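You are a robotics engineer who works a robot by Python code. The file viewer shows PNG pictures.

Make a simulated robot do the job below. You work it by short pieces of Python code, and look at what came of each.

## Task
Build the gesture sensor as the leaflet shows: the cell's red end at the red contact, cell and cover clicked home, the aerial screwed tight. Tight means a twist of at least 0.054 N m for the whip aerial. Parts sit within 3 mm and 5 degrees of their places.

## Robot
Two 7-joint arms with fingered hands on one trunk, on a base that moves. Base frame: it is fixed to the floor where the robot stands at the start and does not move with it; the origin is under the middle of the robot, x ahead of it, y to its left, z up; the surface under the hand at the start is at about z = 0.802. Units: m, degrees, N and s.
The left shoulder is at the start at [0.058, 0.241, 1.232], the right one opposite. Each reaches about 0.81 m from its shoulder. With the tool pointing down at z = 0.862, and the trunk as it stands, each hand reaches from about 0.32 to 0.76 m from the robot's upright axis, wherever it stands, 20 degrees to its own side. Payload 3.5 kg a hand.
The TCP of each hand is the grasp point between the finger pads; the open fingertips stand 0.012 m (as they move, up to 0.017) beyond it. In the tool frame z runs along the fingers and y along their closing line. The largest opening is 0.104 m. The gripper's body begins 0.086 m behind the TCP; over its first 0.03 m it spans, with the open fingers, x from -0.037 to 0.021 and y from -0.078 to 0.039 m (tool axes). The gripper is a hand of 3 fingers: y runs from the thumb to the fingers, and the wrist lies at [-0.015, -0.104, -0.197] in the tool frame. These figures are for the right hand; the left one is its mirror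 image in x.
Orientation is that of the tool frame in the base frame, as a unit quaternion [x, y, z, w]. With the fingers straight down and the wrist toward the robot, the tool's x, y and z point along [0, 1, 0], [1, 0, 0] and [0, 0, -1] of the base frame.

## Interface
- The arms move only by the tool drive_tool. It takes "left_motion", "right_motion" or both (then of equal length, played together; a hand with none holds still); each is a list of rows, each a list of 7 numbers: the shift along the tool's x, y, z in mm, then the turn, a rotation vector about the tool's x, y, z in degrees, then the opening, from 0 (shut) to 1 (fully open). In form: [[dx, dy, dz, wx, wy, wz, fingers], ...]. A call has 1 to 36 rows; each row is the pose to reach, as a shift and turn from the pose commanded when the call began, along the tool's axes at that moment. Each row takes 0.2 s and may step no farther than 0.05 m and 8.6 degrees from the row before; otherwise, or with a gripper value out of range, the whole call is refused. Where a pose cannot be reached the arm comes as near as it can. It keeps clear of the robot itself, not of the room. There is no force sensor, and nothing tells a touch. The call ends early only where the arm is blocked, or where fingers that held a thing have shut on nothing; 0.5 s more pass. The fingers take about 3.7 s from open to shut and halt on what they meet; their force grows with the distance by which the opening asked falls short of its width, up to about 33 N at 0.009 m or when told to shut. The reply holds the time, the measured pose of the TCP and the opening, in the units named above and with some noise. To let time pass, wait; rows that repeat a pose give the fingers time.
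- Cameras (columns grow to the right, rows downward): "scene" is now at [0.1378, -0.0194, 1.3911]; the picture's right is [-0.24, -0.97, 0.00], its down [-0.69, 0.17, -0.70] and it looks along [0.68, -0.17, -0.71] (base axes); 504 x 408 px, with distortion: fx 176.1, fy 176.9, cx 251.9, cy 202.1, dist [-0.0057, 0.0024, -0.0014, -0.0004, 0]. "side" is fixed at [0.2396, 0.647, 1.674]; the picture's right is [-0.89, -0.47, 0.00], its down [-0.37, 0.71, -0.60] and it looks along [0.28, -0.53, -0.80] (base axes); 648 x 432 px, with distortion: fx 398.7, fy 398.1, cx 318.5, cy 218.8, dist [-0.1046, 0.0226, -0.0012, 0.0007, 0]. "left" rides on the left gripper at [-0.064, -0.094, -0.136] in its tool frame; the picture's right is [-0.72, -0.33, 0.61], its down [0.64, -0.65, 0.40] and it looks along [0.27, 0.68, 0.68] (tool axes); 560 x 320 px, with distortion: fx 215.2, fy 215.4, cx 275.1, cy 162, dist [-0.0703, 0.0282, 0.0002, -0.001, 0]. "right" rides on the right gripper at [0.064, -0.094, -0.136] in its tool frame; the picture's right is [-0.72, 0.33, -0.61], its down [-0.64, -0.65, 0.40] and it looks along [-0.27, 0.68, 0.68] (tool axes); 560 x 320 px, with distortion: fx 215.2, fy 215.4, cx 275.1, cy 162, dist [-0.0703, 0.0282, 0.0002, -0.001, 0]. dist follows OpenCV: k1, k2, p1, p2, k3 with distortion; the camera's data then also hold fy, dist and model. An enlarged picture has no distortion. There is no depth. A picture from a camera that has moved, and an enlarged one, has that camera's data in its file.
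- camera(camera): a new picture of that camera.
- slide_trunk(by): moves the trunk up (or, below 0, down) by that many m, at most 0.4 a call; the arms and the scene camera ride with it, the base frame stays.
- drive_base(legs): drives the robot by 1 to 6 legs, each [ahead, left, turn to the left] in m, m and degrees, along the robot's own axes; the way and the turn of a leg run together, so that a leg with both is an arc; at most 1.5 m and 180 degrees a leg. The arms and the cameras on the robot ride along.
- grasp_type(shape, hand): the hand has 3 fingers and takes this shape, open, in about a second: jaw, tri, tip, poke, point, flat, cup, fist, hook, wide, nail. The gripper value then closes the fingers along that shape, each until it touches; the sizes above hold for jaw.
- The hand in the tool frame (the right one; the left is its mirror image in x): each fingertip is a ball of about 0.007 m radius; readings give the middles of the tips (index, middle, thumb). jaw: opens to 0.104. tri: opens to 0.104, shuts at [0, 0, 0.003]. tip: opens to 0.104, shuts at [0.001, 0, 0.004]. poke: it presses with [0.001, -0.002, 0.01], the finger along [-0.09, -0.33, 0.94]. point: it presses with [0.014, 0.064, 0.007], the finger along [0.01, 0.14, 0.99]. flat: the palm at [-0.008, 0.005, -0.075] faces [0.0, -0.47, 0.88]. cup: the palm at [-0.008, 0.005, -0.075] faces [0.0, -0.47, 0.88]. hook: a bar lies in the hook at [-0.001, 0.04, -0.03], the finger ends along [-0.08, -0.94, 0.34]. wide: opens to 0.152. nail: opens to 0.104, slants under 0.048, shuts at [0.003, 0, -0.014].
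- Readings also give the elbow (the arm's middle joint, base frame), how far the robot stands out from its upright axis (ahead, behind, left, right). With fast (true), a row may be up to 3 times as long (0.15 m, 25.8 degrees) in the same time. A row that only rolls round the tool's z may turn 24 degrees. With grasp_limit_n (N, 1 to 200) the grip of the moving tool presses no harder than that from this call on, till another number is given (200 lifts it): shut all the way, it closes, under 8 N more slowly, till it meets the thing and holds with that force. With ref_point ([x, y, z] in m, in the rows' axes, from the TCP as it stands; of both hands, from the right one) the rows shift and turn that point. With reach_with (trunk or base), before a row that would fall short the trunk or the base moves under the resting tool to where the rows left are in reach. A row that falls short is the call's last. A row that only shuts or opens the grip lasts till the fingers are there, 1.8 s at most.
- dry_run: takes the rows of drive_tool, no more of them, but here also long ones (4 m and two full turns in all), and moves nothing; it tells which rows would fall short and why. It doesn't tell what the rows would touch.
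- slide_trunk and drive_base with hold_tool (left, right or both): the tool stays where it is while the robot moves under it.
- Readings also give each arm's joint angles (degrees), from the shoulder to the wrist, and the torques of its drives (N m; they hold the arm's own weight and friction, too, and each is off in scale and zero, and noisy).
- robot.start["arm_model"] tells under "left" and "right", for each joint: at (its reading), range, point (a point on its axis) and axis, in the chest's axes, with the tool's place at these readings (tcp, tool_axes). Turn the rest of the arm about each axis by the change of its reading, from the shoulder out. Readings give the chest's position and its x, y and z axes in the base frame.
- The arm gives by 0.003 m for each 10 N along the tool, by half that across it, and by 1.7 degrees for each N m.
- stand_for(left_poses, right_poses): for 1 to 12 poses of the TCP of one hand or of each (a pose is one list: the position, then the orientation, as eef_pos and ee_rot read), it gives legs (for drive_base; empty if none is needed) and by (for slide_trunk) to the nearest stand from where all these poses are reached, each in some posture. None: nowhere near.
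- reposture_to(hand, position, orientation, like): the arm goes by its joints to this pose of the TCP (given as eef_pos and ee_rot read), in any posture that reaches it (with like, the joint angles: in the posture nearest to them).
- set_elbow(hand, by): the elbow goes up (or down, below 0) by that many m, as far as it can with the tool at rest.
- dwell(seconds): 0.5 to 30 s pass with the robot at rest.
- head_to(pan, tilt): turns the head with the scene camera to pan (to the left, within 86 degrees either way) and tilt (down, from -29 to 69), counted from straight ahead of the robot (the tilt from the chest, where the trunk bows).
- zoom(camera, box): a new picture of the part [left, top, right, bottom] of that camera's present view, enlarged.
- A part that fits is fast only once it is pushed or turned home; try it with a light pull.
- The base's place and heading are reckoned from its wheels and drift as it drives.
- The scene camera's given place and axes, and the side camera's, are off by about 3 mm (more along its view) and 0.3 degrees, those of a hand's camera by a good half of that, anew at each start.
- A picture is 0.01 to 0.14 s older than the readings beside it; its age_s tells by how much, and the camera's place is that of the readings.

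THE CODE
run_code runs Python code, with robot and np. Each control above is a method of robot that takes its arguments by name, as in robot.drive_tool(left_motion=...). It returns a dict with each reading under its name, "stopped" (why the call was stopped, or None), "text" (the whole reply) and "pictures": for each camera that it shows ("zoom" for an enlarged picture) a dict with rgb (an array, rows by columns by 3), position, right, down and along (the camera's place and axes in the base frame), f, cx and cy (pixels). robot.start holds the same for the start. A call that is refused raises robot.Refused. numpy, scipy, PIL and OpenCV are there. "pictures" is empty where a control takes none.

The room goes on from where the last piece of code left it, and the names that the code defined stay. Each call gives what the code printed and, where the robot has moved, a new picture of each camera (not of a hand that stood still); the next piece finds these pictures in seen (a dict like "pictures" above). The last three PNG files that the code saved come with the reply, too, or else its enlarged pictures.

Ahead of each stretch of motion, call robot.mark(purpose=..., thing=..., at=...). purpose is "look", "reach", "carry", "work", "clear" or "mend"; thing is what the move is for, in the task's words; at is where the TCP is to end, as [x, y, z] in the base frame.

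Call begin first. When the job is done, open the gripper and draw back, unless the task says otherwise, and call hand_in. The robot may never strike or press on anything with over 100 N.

Request:
begin()

```text
The code runs in /workdir/runs/start0.
time_s: 0.0
left_eef_pos: [0.4223, 0.2142, 1.0661]
left_ee_rot: [0.707, 0.707, 0.0, 0.0]
left_width: 0.1037
left_shape: jaw
left_fingertips: [[-0.0056, 0.0583, 0.0031], [0.0111, 0.0579, 0.0042], [0.0009, -0.0587, 0.0023]]
left_joint angles: [50.5, 41.3, -28.7, 138.4, 44.6, -115.0, 54.0]
left_joint torques: [9.42, 2.27, 4.18, 0.94, -0.39, 0.39, 0.15]
left_elbow: [0.2424, 0.428, 1.082]
right_eef_pos: [0.3939, -0.2039, 1.0757]
right_ee_rot: [0.707, 0.707, -0.002, -0.001]
right_width: 0.1038
right_shape: jaw
right_fingertips: [[0.005, 0.0587, 0.0034], [-0.0121, 0.0594, 0.0041], [0.0003, -0.059, 0.002]]
right_joint angles: [58.1, 45.9, -36.2, 143.8, 52.1, -115.2, 65.3]
right_joint torques: [10.32, 2.13, 3.67, -0.06, -0.32, 0.29, 0.03]
right_elbow: [0.2488, -0.4459, 1.112]
trunk travel left (down, up): [-0.328, 0.426]
robot x, y, heading: [0.0023, -0.0013, 0.0]
stands out: [0.497, 0.24, 0.503, 0.519]
chest position: [0.0386, 0.0001, 1.234]
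chest axes: [[0.9944, 0.0, -0.1058], [0.0, 1.0, 0.0], [0.1058, 0.0, 0.9944]]
head pan, tilt: [-13.9, 45.4]
at 0 s; pictures: scene, right, left, side
```

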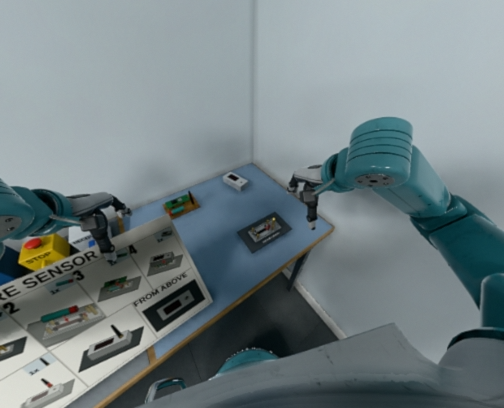

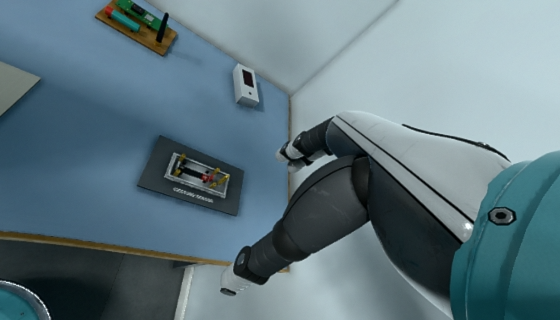

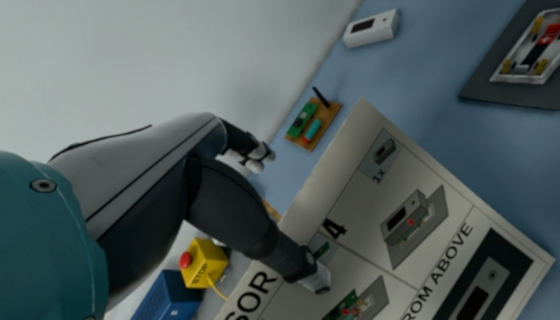

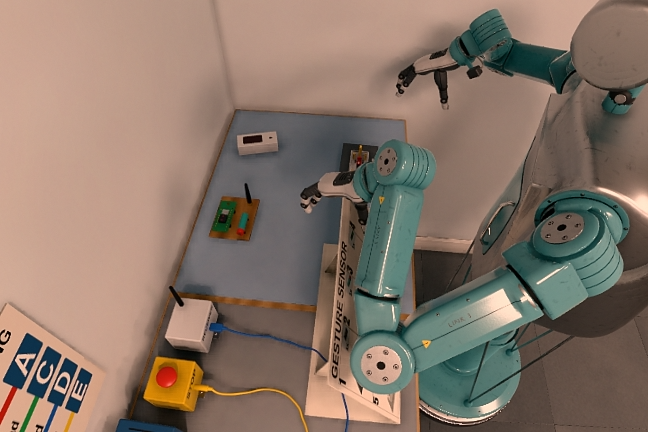

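```python
from PIL import Image
import cv2
def save(name,p,scale=1):
    a=p['rgb'] if isinstance(p,dict) else p
    im=Image.fromarray(np.asarray(a).astype(np.uint8))
    if scale!=1: im=im.resize((int(im.width*scale),int(im.height*scale)),Image.LANCZOS)
    im.save(name)
r=robot.zoom(camera='scene',box=[0,200,230,408])
print(r['text']); z=r['pictures']['zoom']; print({k:(v if k!='rgb' else v.shape) for k,v in z.items()})
save('a.png',z)
r=robot.zoom(camera='scene',box=[0,270,120,370]);save('b.png',r['pictures']['zoom'])
r=robot.zoom(camera='scene',box=[90,220,210,320]);save('c.png',r['pictures']['zoom'])
print(robot.start.keys()); print(robot.start['arm_model'])
```

```text
1.96 times; it has an f, cx and cy of its own
{'position': array([ 0.1378, -0.0194,  1.3911]), 'right': array([-0.2398, -0.9708,  0.    ]), 'down': array([-0.6908,  0.1707, -0.7026]), 'along': array([ 0.6821, -0.1685, -0.7116]), 'f': 344.4, 'cx': 503.3, 'cy': 4.0, 'age_s': 0.046, 'rgb': (408, 504, 3)}
dict_keys(['stopped', 'text', 'time_s', 'left_eef_pos', 'left_ee_rot', 'left_width', 'left_shape', 'left_fingertips', 'left_joint angles', 'left_joint torques', 'left_elbow', 'right_eef_pos', 'right_ee_rot', 'right_width', 'right_shape', 'right_fingertips', 'right_joint angles', 'right_joint torques', 'right_elbow', 'trunk travel left (down, up)', 'robot x, y, heading', 'stands out', 'chest position', 'chest axes', 'head pan, tilt', 'pictures', 'arm_model'])
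{'left': {'at': [50.5, 41.3, -28.7, 138.37, 44.6, -115.04, 54.0], 'range': [[-66.0, 170.0], [-23.0, 147.0], [-147.0, 147.0], [2.0, 144.0], [-164.0, 164.0], [-115.0, 115.0], [-172.0, 172.0]], 'point': [[0.02, 0.1735, 0.0], [0.02, 0.2405, 0.0], [0.0724, 0.3002, -0.0432], [0.2179, 0.4292, -0.1305], [0.2551, 0.3688, -0.0694], [0.274, 0.23, 0.0579], [0.3116, 0.23, 0.0178]], 'axis': [[0.0, -1.0, 0.0], [0.6361, 0.0, 0.7716], [-0.5796, -0.6601, 0.4778], [0.1413, -0.6589, -0.7388], [-0.1, 0.733, -0.6728], [-0.591, -0.5878, -0.5525], [-0.6829, 0.0, 0.7305]], 'slides': [False, False, False, False, False, False, False], 'tcp': [0.3987, 0.2149, -0.1272], 'tool_axes': [[0.0, 1.0, 0.0001], [0.9944, 0.0, 0.1058], [0.1058, 0.0001, -0.9944]]}, 'right': {'at': [58.1, 45.89, -36.19, 143.81, 52.07, -115.16, 65.27], 'range': [[-66.0, 170.0], [-23.0, 147.0], [-147.0, 147.0], [2.0, 144.0], [-164.0, 164.0], [-115.0, 115.0], [-172.0, 172.0]], 'point': [[0.02, -0.1735, 0.0], [0.02, -0.2405, 0.0], [0.0735, -0.3055, -0.0333], [0.2208, -0.4453, -0.0977], [0.2479, -0.3747, -0.0425], [0.2456, -0.219, 0.0652], [0.283, -0.219, 0.0249]], 'axis': [[0.0, -1.0, 0.0], [-0.5285, 0.0, -0.849], [0.5909, -0.718, -0.3678], [-0.1799, -0.5617, 0.8075], [-0.0126, 0.8222, 0.5691], [0.6653, -0.418, 0.6186], [0.681, 0.0001, -0.7323]], 'slides': [False, False, False, False, False, False, False], 'tcp': [0.3698, -0.2039, -0.1202], 'tool_axes': [[-0.0004, 1.0, -0.0002], [0.9947, 0.0004, 0.1031], [0.1031, -0.0002, -0.9947]]}}
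at 0 s; pictures: a.png, b.png, c.png
```

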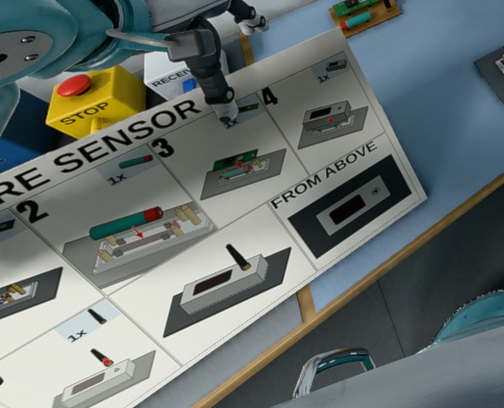

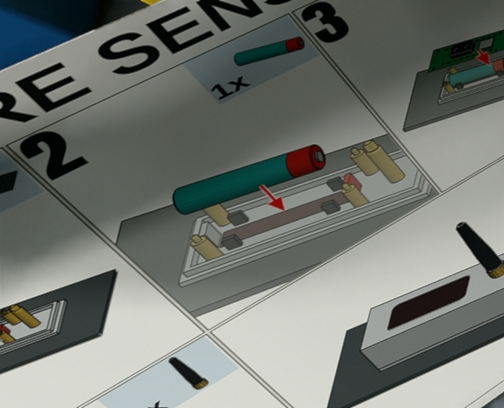

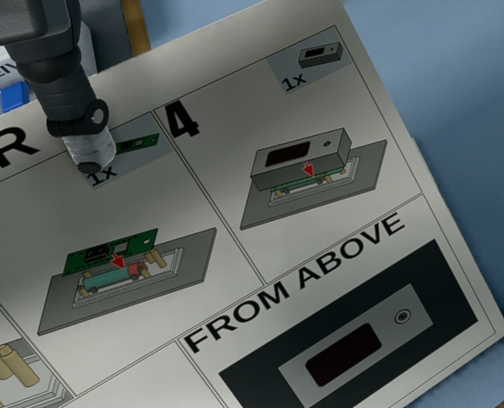

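```python
def Z(cam,box,name=None):
    r=robot.zoom(camera=cam,box=[int(b) for b in box]); z=r['pictures']['zoom']
    if name: save(name,z)
    return z
z1=Z('scene',[90,260,150,310],'a.png')
z2=Z('scene',[135,235,195,285],'b.png')
z3=Z('scene',[0,340,84,408],'c.png')
```

```text
at 0 s; pictures: a.png, b.png, c.png
```

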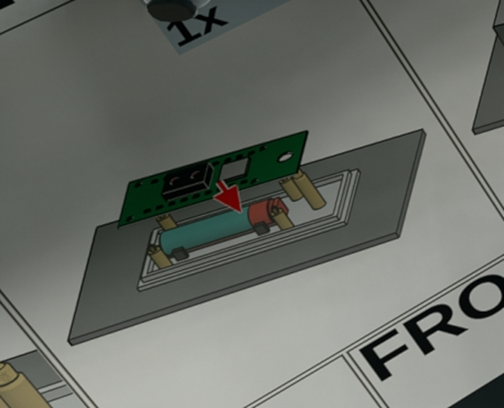

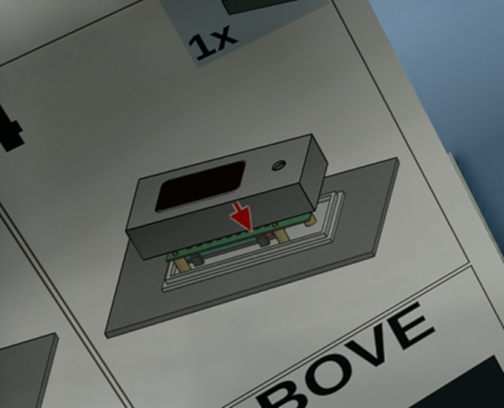

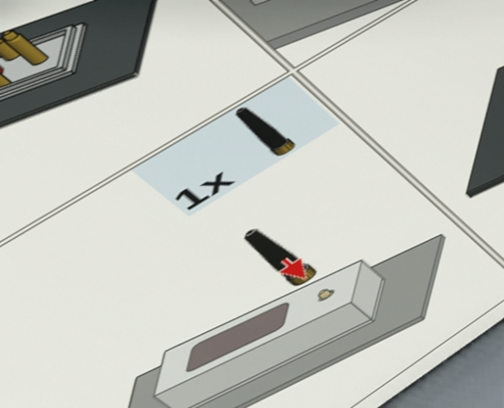

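```python
zr_base=Z('right',[145,143,250,203],'a.png')
zr_tray=Z('right',[85,0,190,60],'b.png')
zr_cov=Z('right',[195,56,300,116],'c.png')
```

```text
at 0 s; pictures: a.png, b.png, c.png
```

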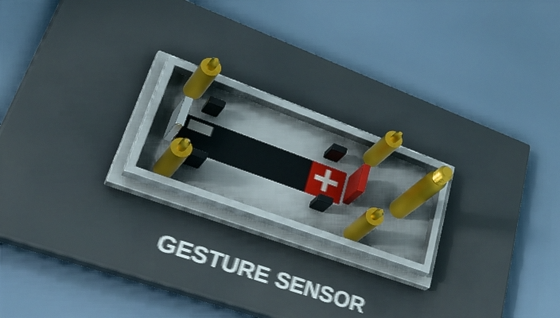

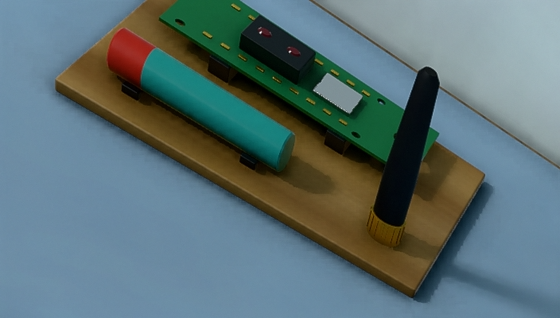

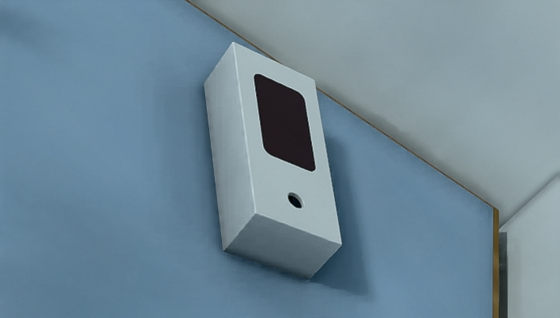

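```python
zs_base=Z('side',[310,120,418,192],'a.png')
zs_tray=Z('side',[180,175,288,247],'b.png')
zs_cov=Z('side',[204,108,312,180],'c.png')
```

```text
at 0 s; pictures: a.png, b.png, c.png
```

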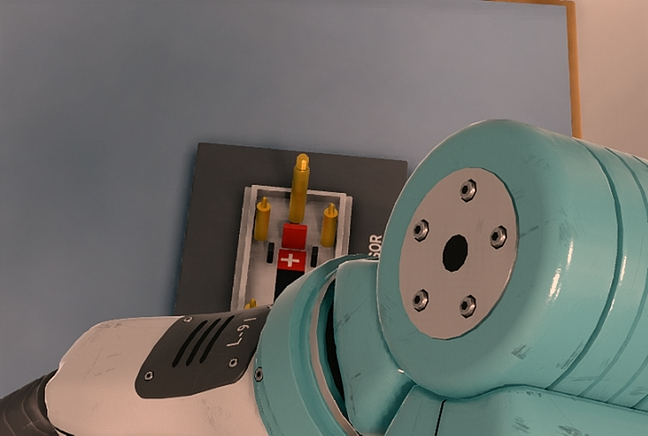

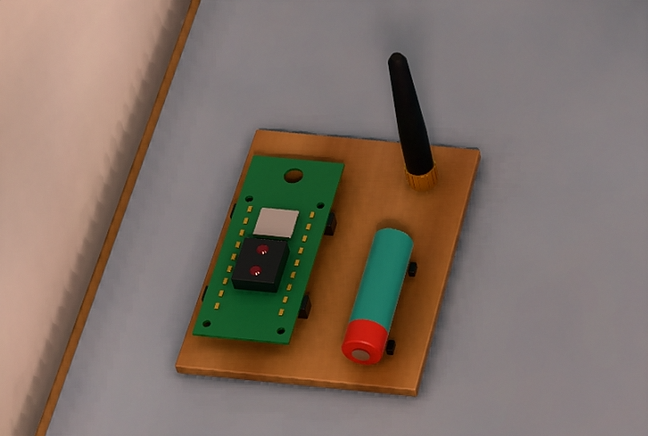

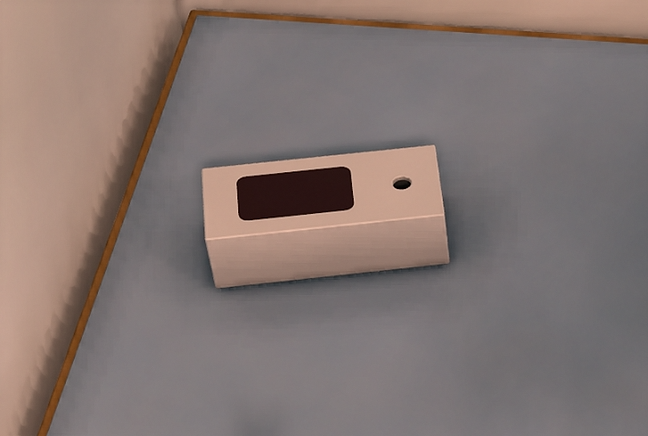

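```python
zc_base=Z('scene',[224,198,308,266],'a.png')
zc_tray=Z('scene',[140,170,224,238],'b.png')
zc_cov=Z('scene',[194,148,278,216],'c.png')
```

```text
at 0 s; pictures: a.png, b.png, c.png
```

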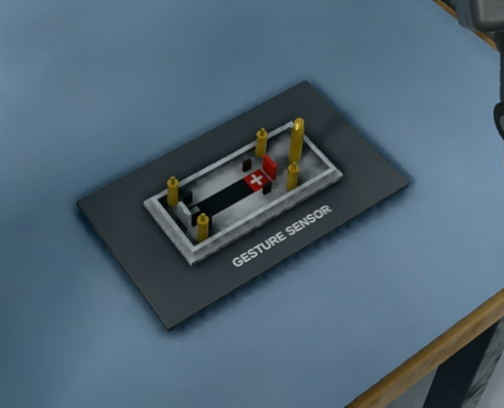

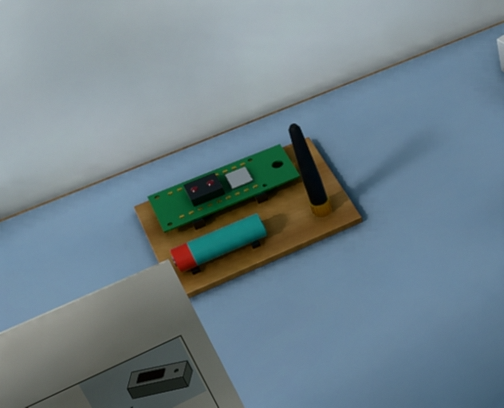

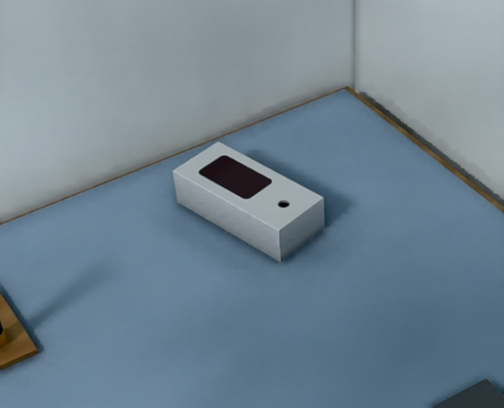

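```python
zl_base=Z('left',[455,0,560,100],'a.png')
zl_tray=Z('left',[255,83,375,152],'b.png')
zl_cov=Z('left',[320,0,425,60],'c.png')
for z in (zl_base,zr_base,zs_base,zc_base): print({k:(v if k!='rgb' else v.shape) for k,v in z.items()})
```

```text
{'position': array([0.3276, 0.1514, 1.2014]), 'right': array([-0.3279, -0.7186, -0.6133]), 'down': array([-0.6523,  0.6418, -0.4033]), 'along': array([ 0.6834,  0.2678, -0.6791]), 'f': 648.9, 'cx': -347.0, 'cy': 511.3, 'age_s': 0.04, 'rgb': (318, 560, 3)}
{'position': array([ 0.2986, -0.1395,  1.2111]), 'right': array([ 0.3286, -0.719 ,  0.6124]), 'down': array([-0.6526, -0.6415, -0.4031]), 'along': array([ 0.6827, -0.2672, -0.6801]), 'f': 1115.9, 'cx': 690.1, 'cy': 100.5, 'age_s': 0.012, 'rgb': (318, 560, 3)}
{'position': array([0.2396, 0.647 , 1.674 ]), 'right': array([-0.8851, -0.4654,  0.    ]), 'down': array([-0.3713,  0.7063, -0.6028]), 'along': array([ 0.2805, -0.5335, -0.7979]), 'f': 2364.9, 'cx': 50.9, 'cy': 594.6, 'age_s': 0.052, 'rgb': (436, 648, 3)}
{'position': array([ 0.1378, -0.0194,  1.3911]), 'right': array([-0.2398, -0.9708,  0.    ]), 'down': array([-0.6908,  0.1707, -0.7026]), 'along': array([ 0.6821, -0.1685, -0.7116]), 'f': 1053.9, 'cx': 167.0, 'cy': 25.2, 'age_s': 0.046, 'rgb': (408, 504, 3)}
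at 0 s; pictures: a.png, b.png, c.png
```

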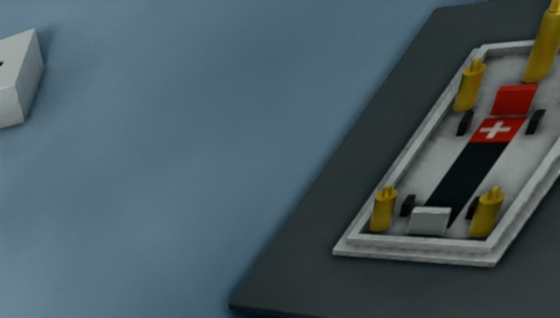

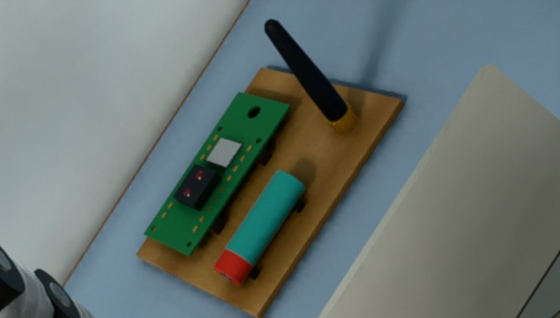

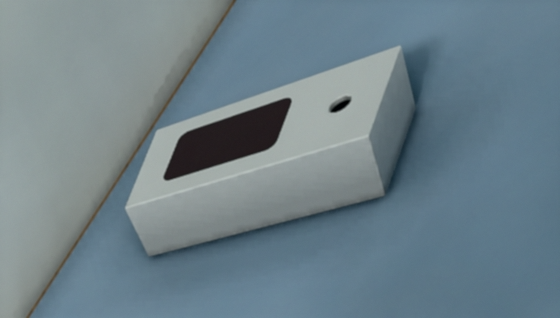

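```python
from scipy.spatial.transform import Rotation as Rot
from scipy.optimize import least_squares
from PIL import ImageDraw
np.set_printoptions(precision=4,suppress=True,linewidth=160)
def camR(z):
    R=np.array([z['right'],z['down'],z['along']],float).T
    u,s,vt=np.linalg.svd(R); return u@vt
def ray(z,uv):
    d=camR(z)@np.array([(uv[0]-z['cx'])/z['f'],(uv[1]-z['cy'])/z['f'],1.]); return np.array(z['position'],float),d/np.linalg.norm(d)
def proj(z,P):
    q=(np.asarray(P,float)-z['position'])@camR(z)
    return np.stack([z['cx']+z['f']*q[...,0]/q[...,2],z['cy']+z['f']*q[...,1]/q[...,2]],-1)
def onz(z,uv,h):
    o,d=ray(z,uv); return o+d*(h-o[2])/d[2]
def tri(obs):
    A=np.zeros((3,3));b=np.zeros(3)
    for z,uv in obs:
        o,d=ray(z,uv);M=np.eye(3)-np.outer(d,d);A+=M;b+=M@o
    P=np.linalg.solve(A,b)
    res=[]
    for z,uv in obs:
        o,d=ray(z,uv); res.append(np.linalg.norm(np.cross(P-o,d))*1000)
    return P,np.round(res,1)
def crop(z,box,name,s=4,step=10,pts=None,gain=1.0,lines=None):
    a=z['rgb'] if isinstance(z,dict) else z
    l,t,r,b=box
    a=np.asarray(a,float)
    if gain!=1.0: a=255*np.clip(a/255,0,1)**(1/gain)
    im=Image.fromarray(a.astype(np.uint8)).crop((l,t,r,b)).resize((int((r-l)*s),int((b-t)*s)),Image.BICUBIC)
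    d=ImageDraw.Draw(im)
    X=lambda u:(u+0.5-l)*s; Y=lambda v:(v+0.5-t)*s
    for u in range((l//step+1)*step,r,step):
        d.line([(X(u),0),(X(u),6)],fill=(255,255,0)); 
        if u%(2*step)==0: d.text((X(u)-8,7),str(u),fill=(255,255,0))
        for v in range((t//step+1)*step,b,step):
            if u%(2*step)==0 and v%(2*step)==0: d.ellipse([X(u)-1,Y(v)-1,X(u)+1,Y(v)+1],fill=(0,255,255))
    for v in range((t//step+1)*step,b,step):
        d.line([(0,Y(v)),(6,Y(v))],fill=(255,255,0))
        if v%(2*step)==0: d.text((8,Y(v)-5),str(v),fill=(255,255,0))
    if pts is not None:
        for p in pts:
            d.line([(X(p[0])-4,Y(p[1])),(X(p[0])+4,Y(p[1]))],fill=(255,0,255));d.line([(X(p[0]),Y(p[1])-4),(X(p[0]),Y(p[1])+4)],fill=(255,0,255))
    if lines is not None:
        for L in lines:
            d.line([(X(p[0]),Y(p[1])) for p in L],fill=(255,0,255))
    im.save(name)
crop(zr_base,(90,30,470,310),'a.png',3,gain=1.3)
crop(zc_base,(130,100,360,280),'b.png',5,gain=1.3)
crop(zl_base,(320,0,560,280),'c.png',4,gain=1.3)
```

```text
at 0 s; pictures: a.png, b.png, c.png
```

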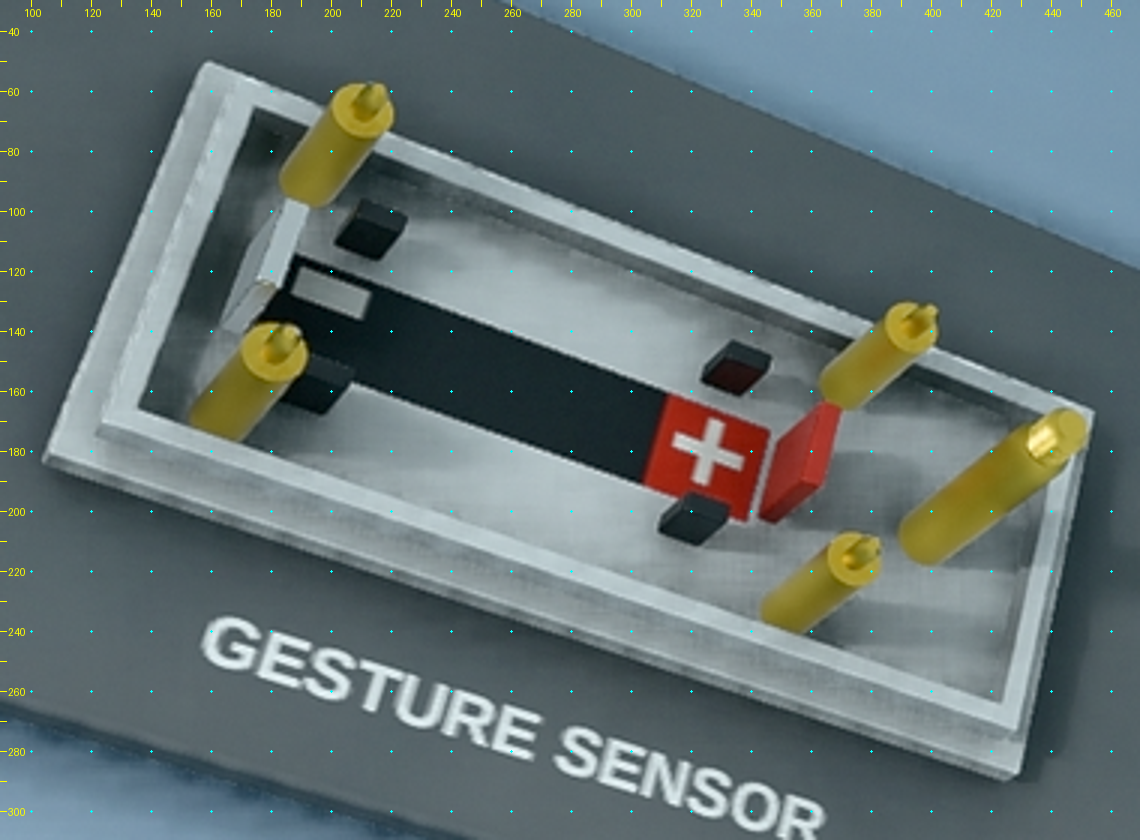

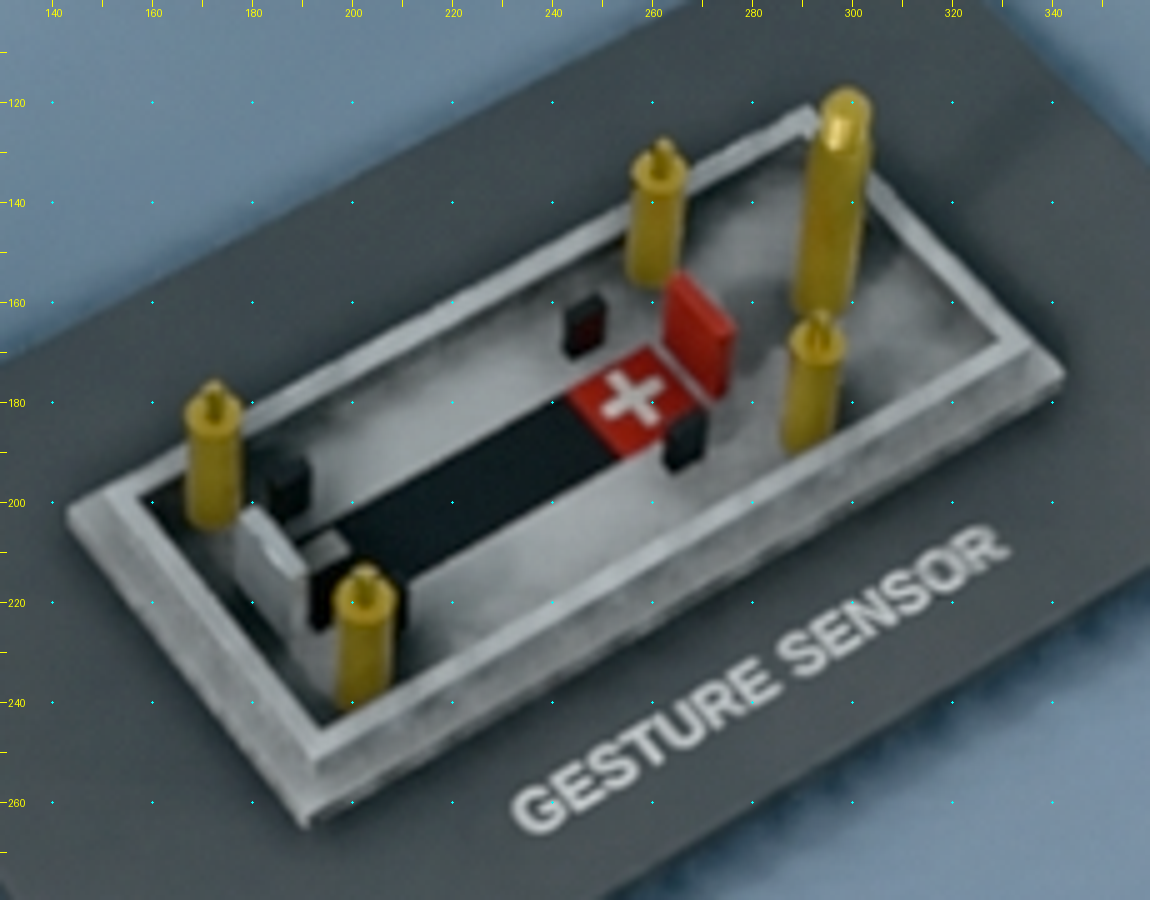

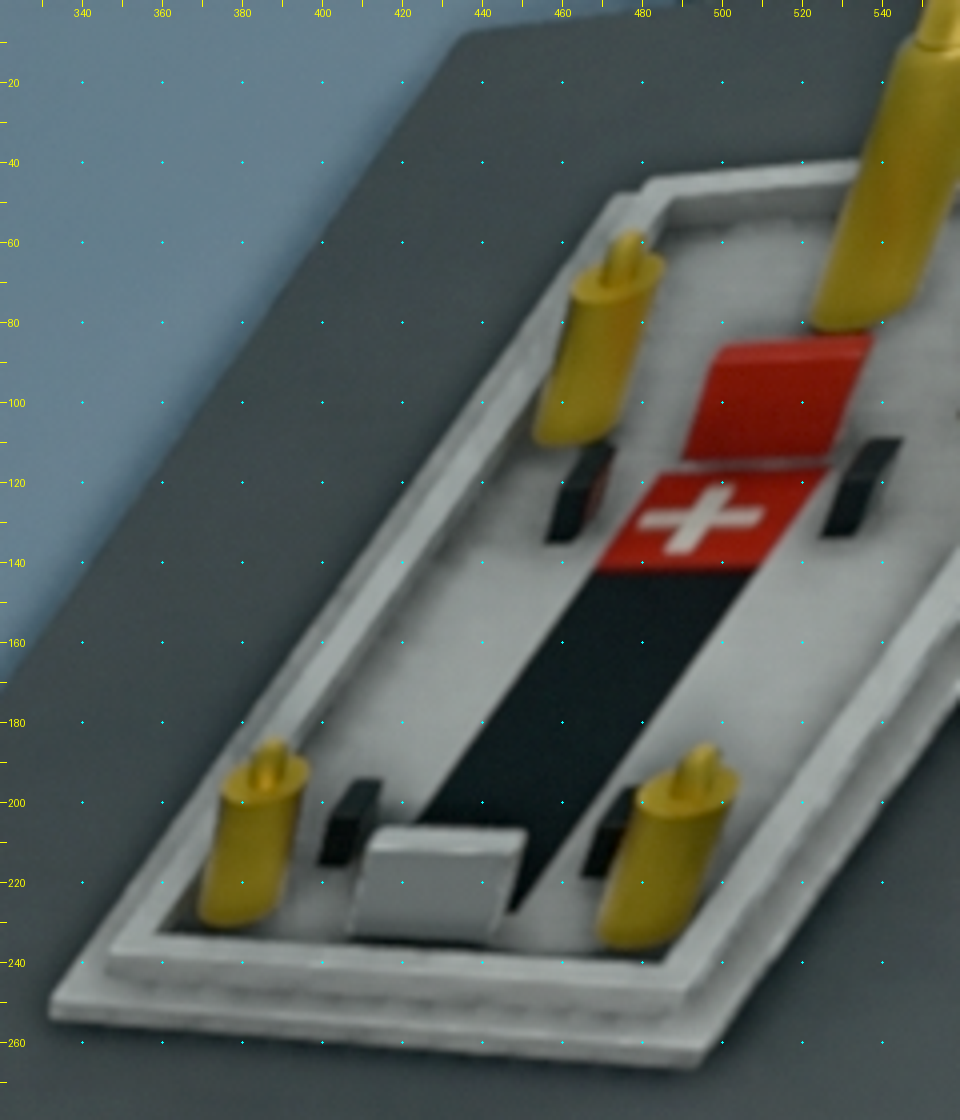

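```python
crop(zs_base,(180,130,420,330),'a.png',4,gain=1.3)
crop(zs_tray,(160,40,500,410),'b.png',3,gain=1.3)
crop(zr_tray,(40,0,500,310),'c.png',2.5,gain=1.5)
```

```text
at 0 s; pictures: a.png, b.png, c.png
```

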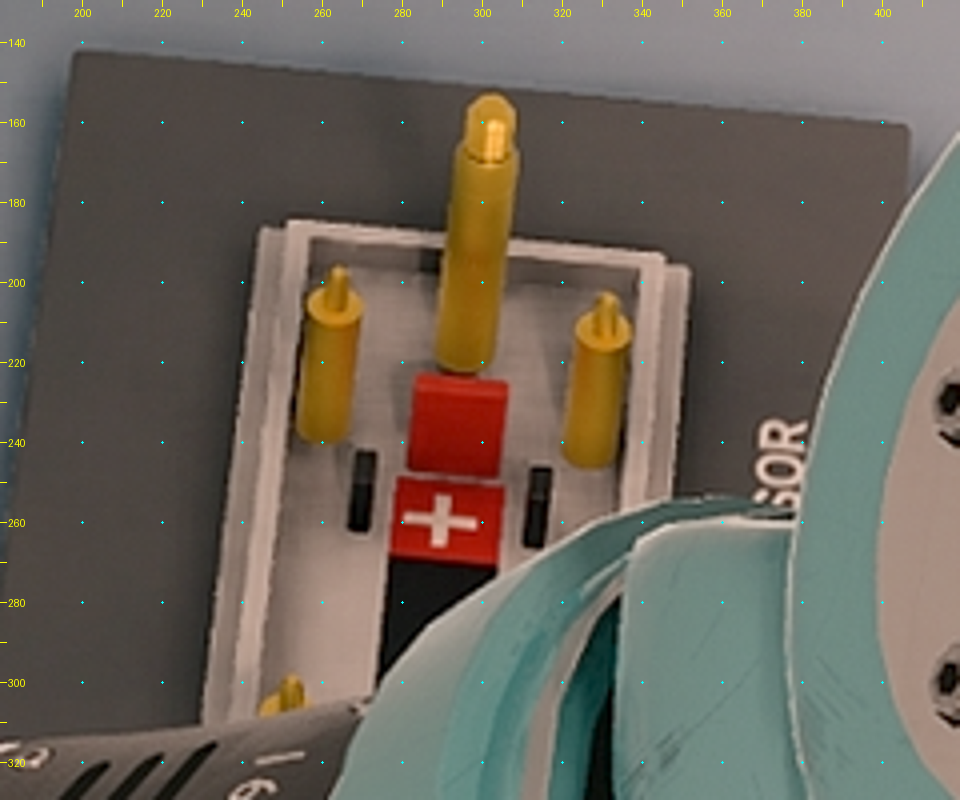

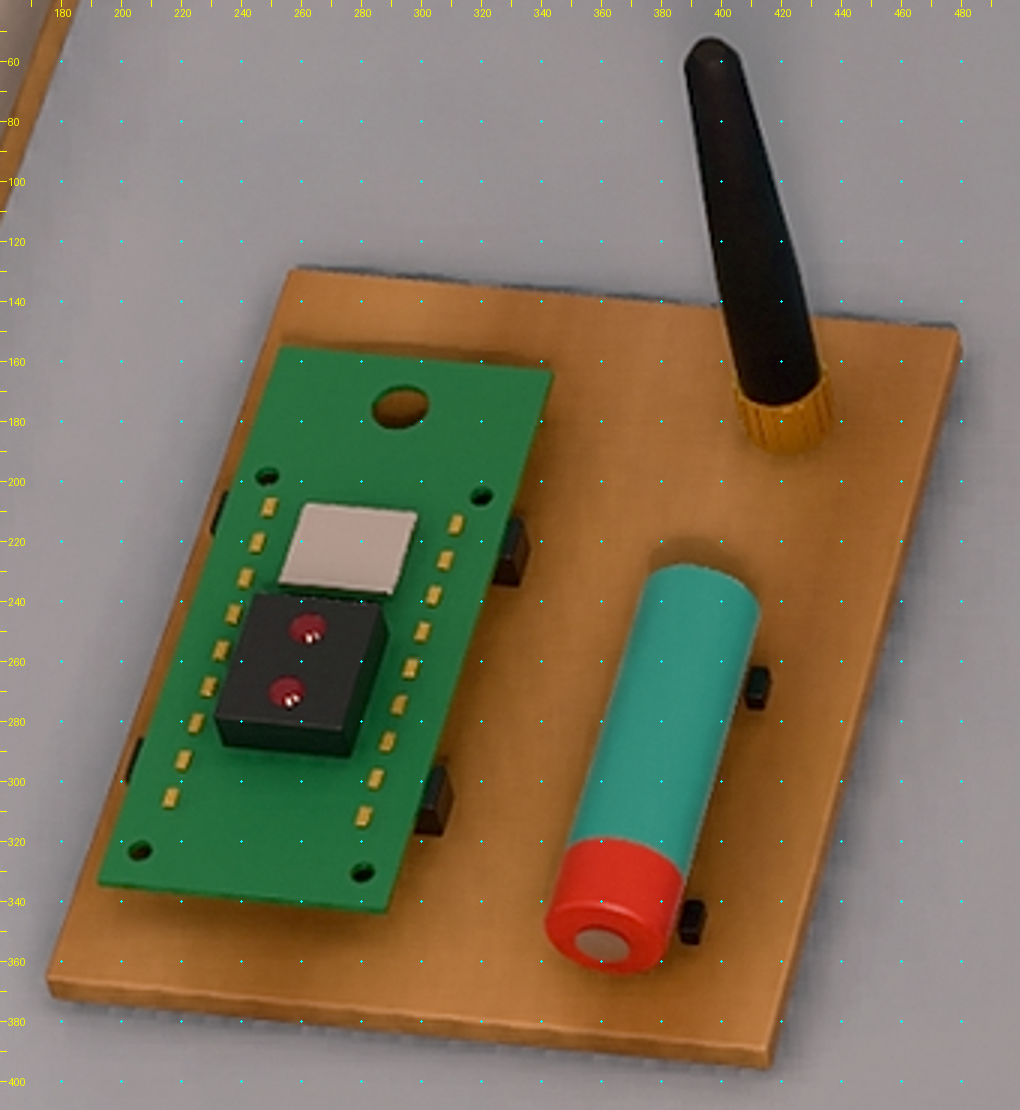

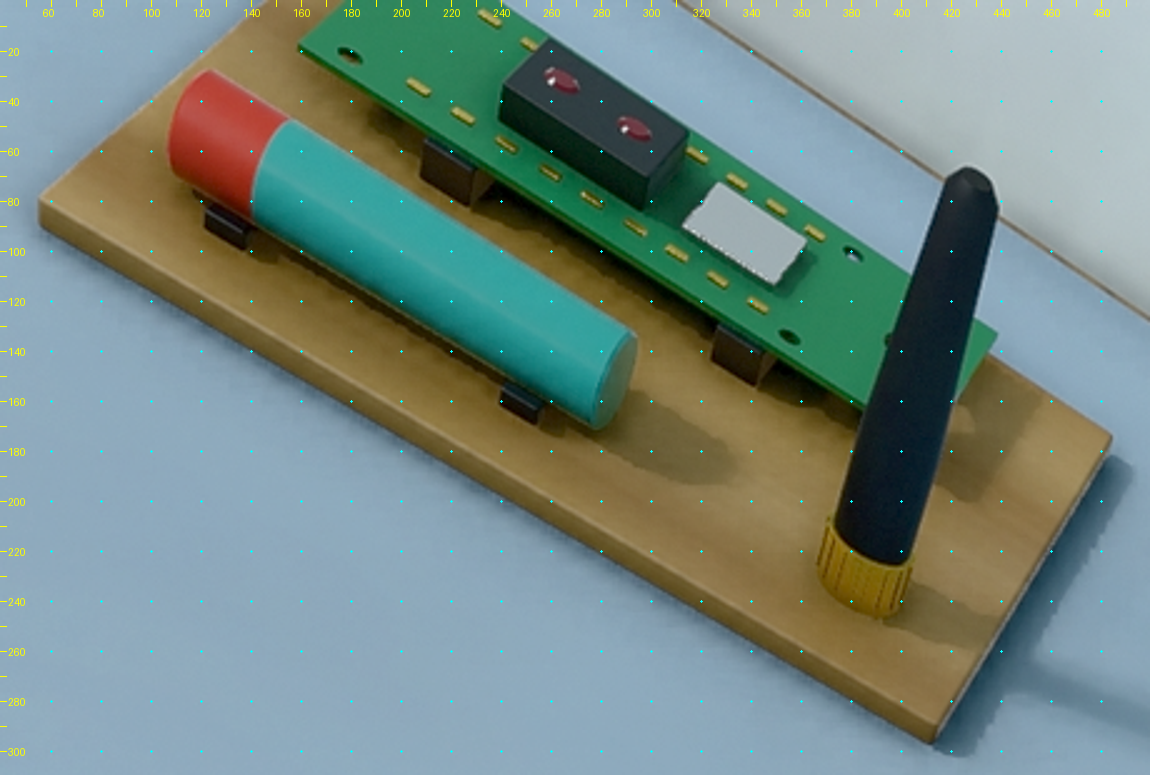

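```python
crop(zl_tray,(120,10,420,318),'a.png',3.5,gain=1.5)
crop(zc_tray,(125,115,375,305),'b.png',4.5,gain=1.5)
crop(zr_cov,(180,30,380,290),'c.png',4,gain=1.2)
```

```text
at 0 s; pictures: a.png, b.png, c.png
```

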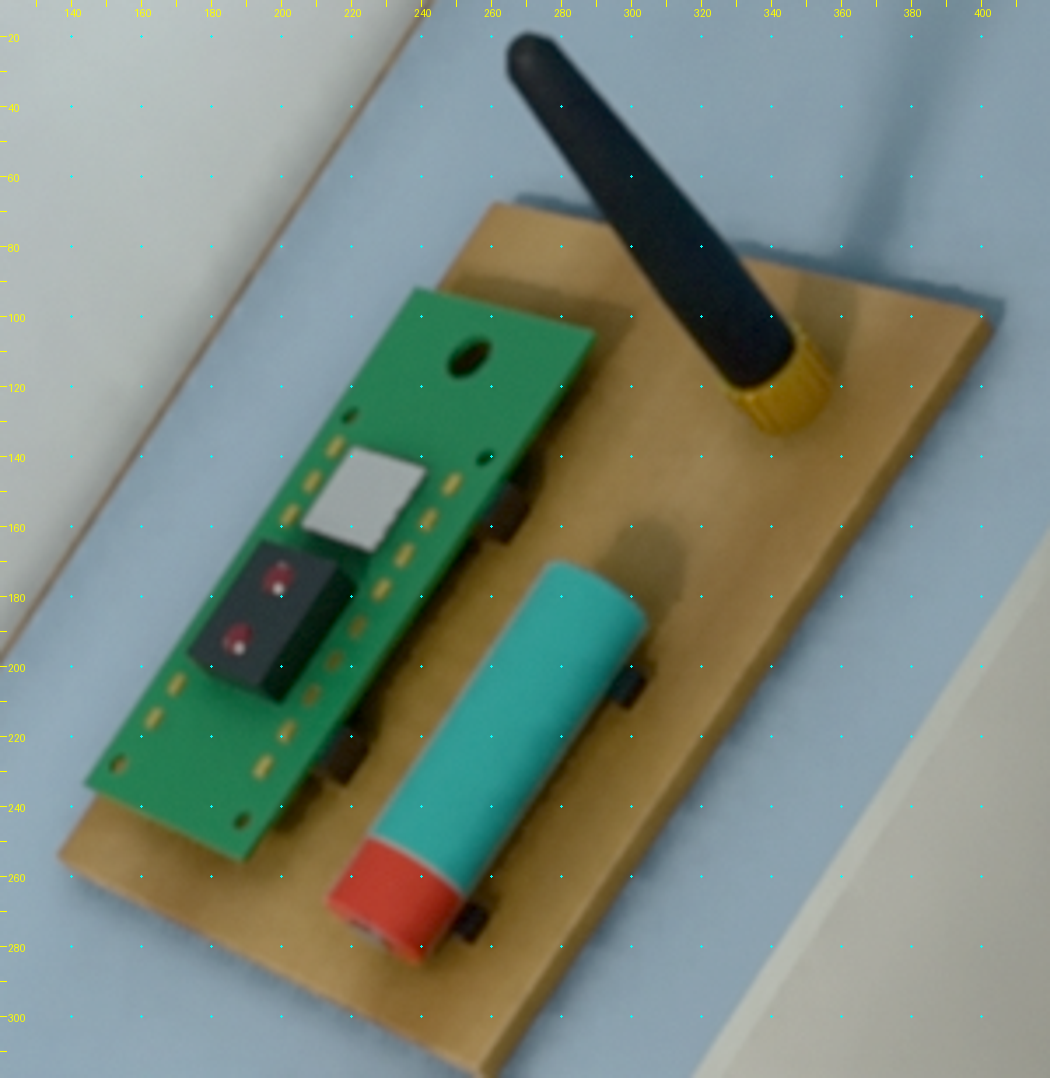

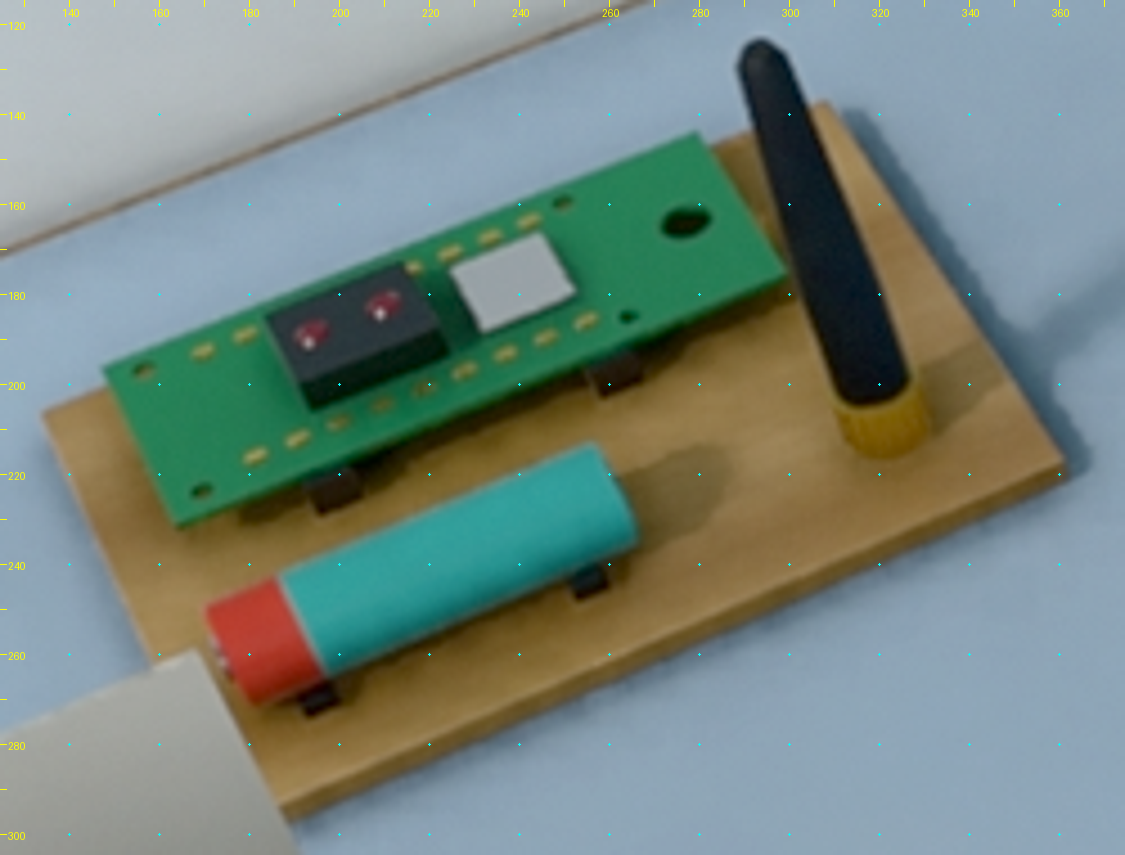

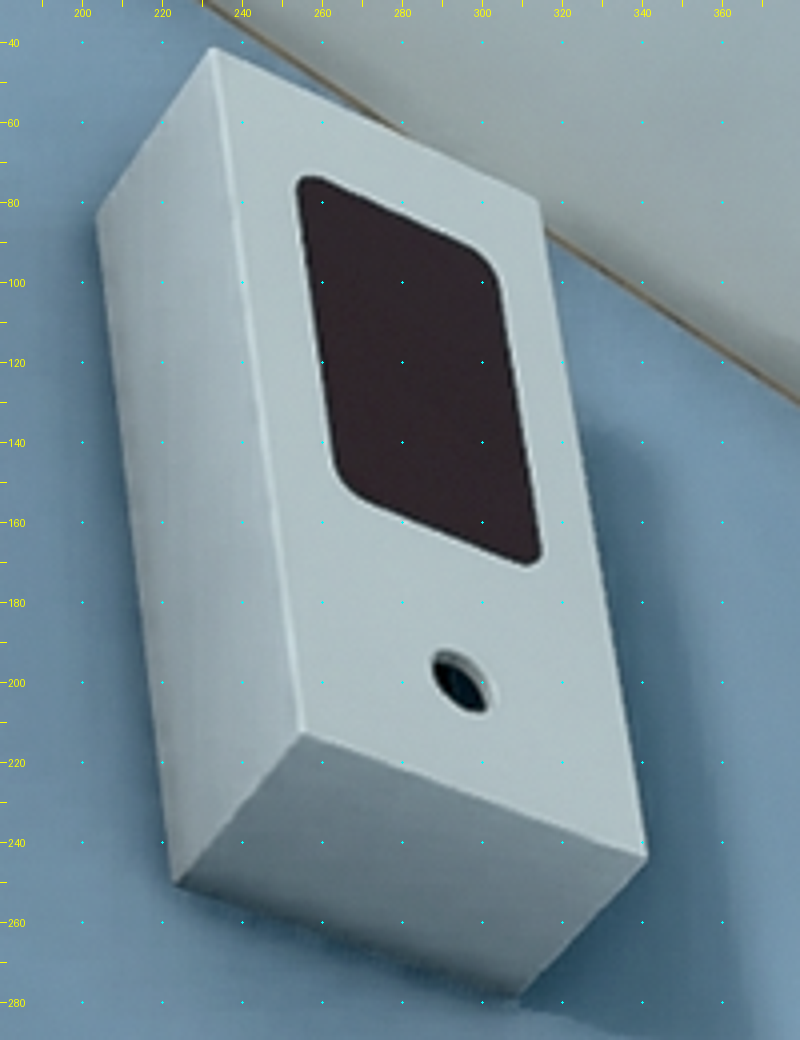

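```python
crop(zl_cov,(110,30,430,270),'a.png',3,gain=1.2)
crop(zc_cov,(160,130,340,275),'b.png',5,gain=1.2)
crop(zs_cov,(190,130,470,300),'c.png',4,gain=1.2)
```

```text
at 0 s; pictures: a.png, b.png, c.png
```

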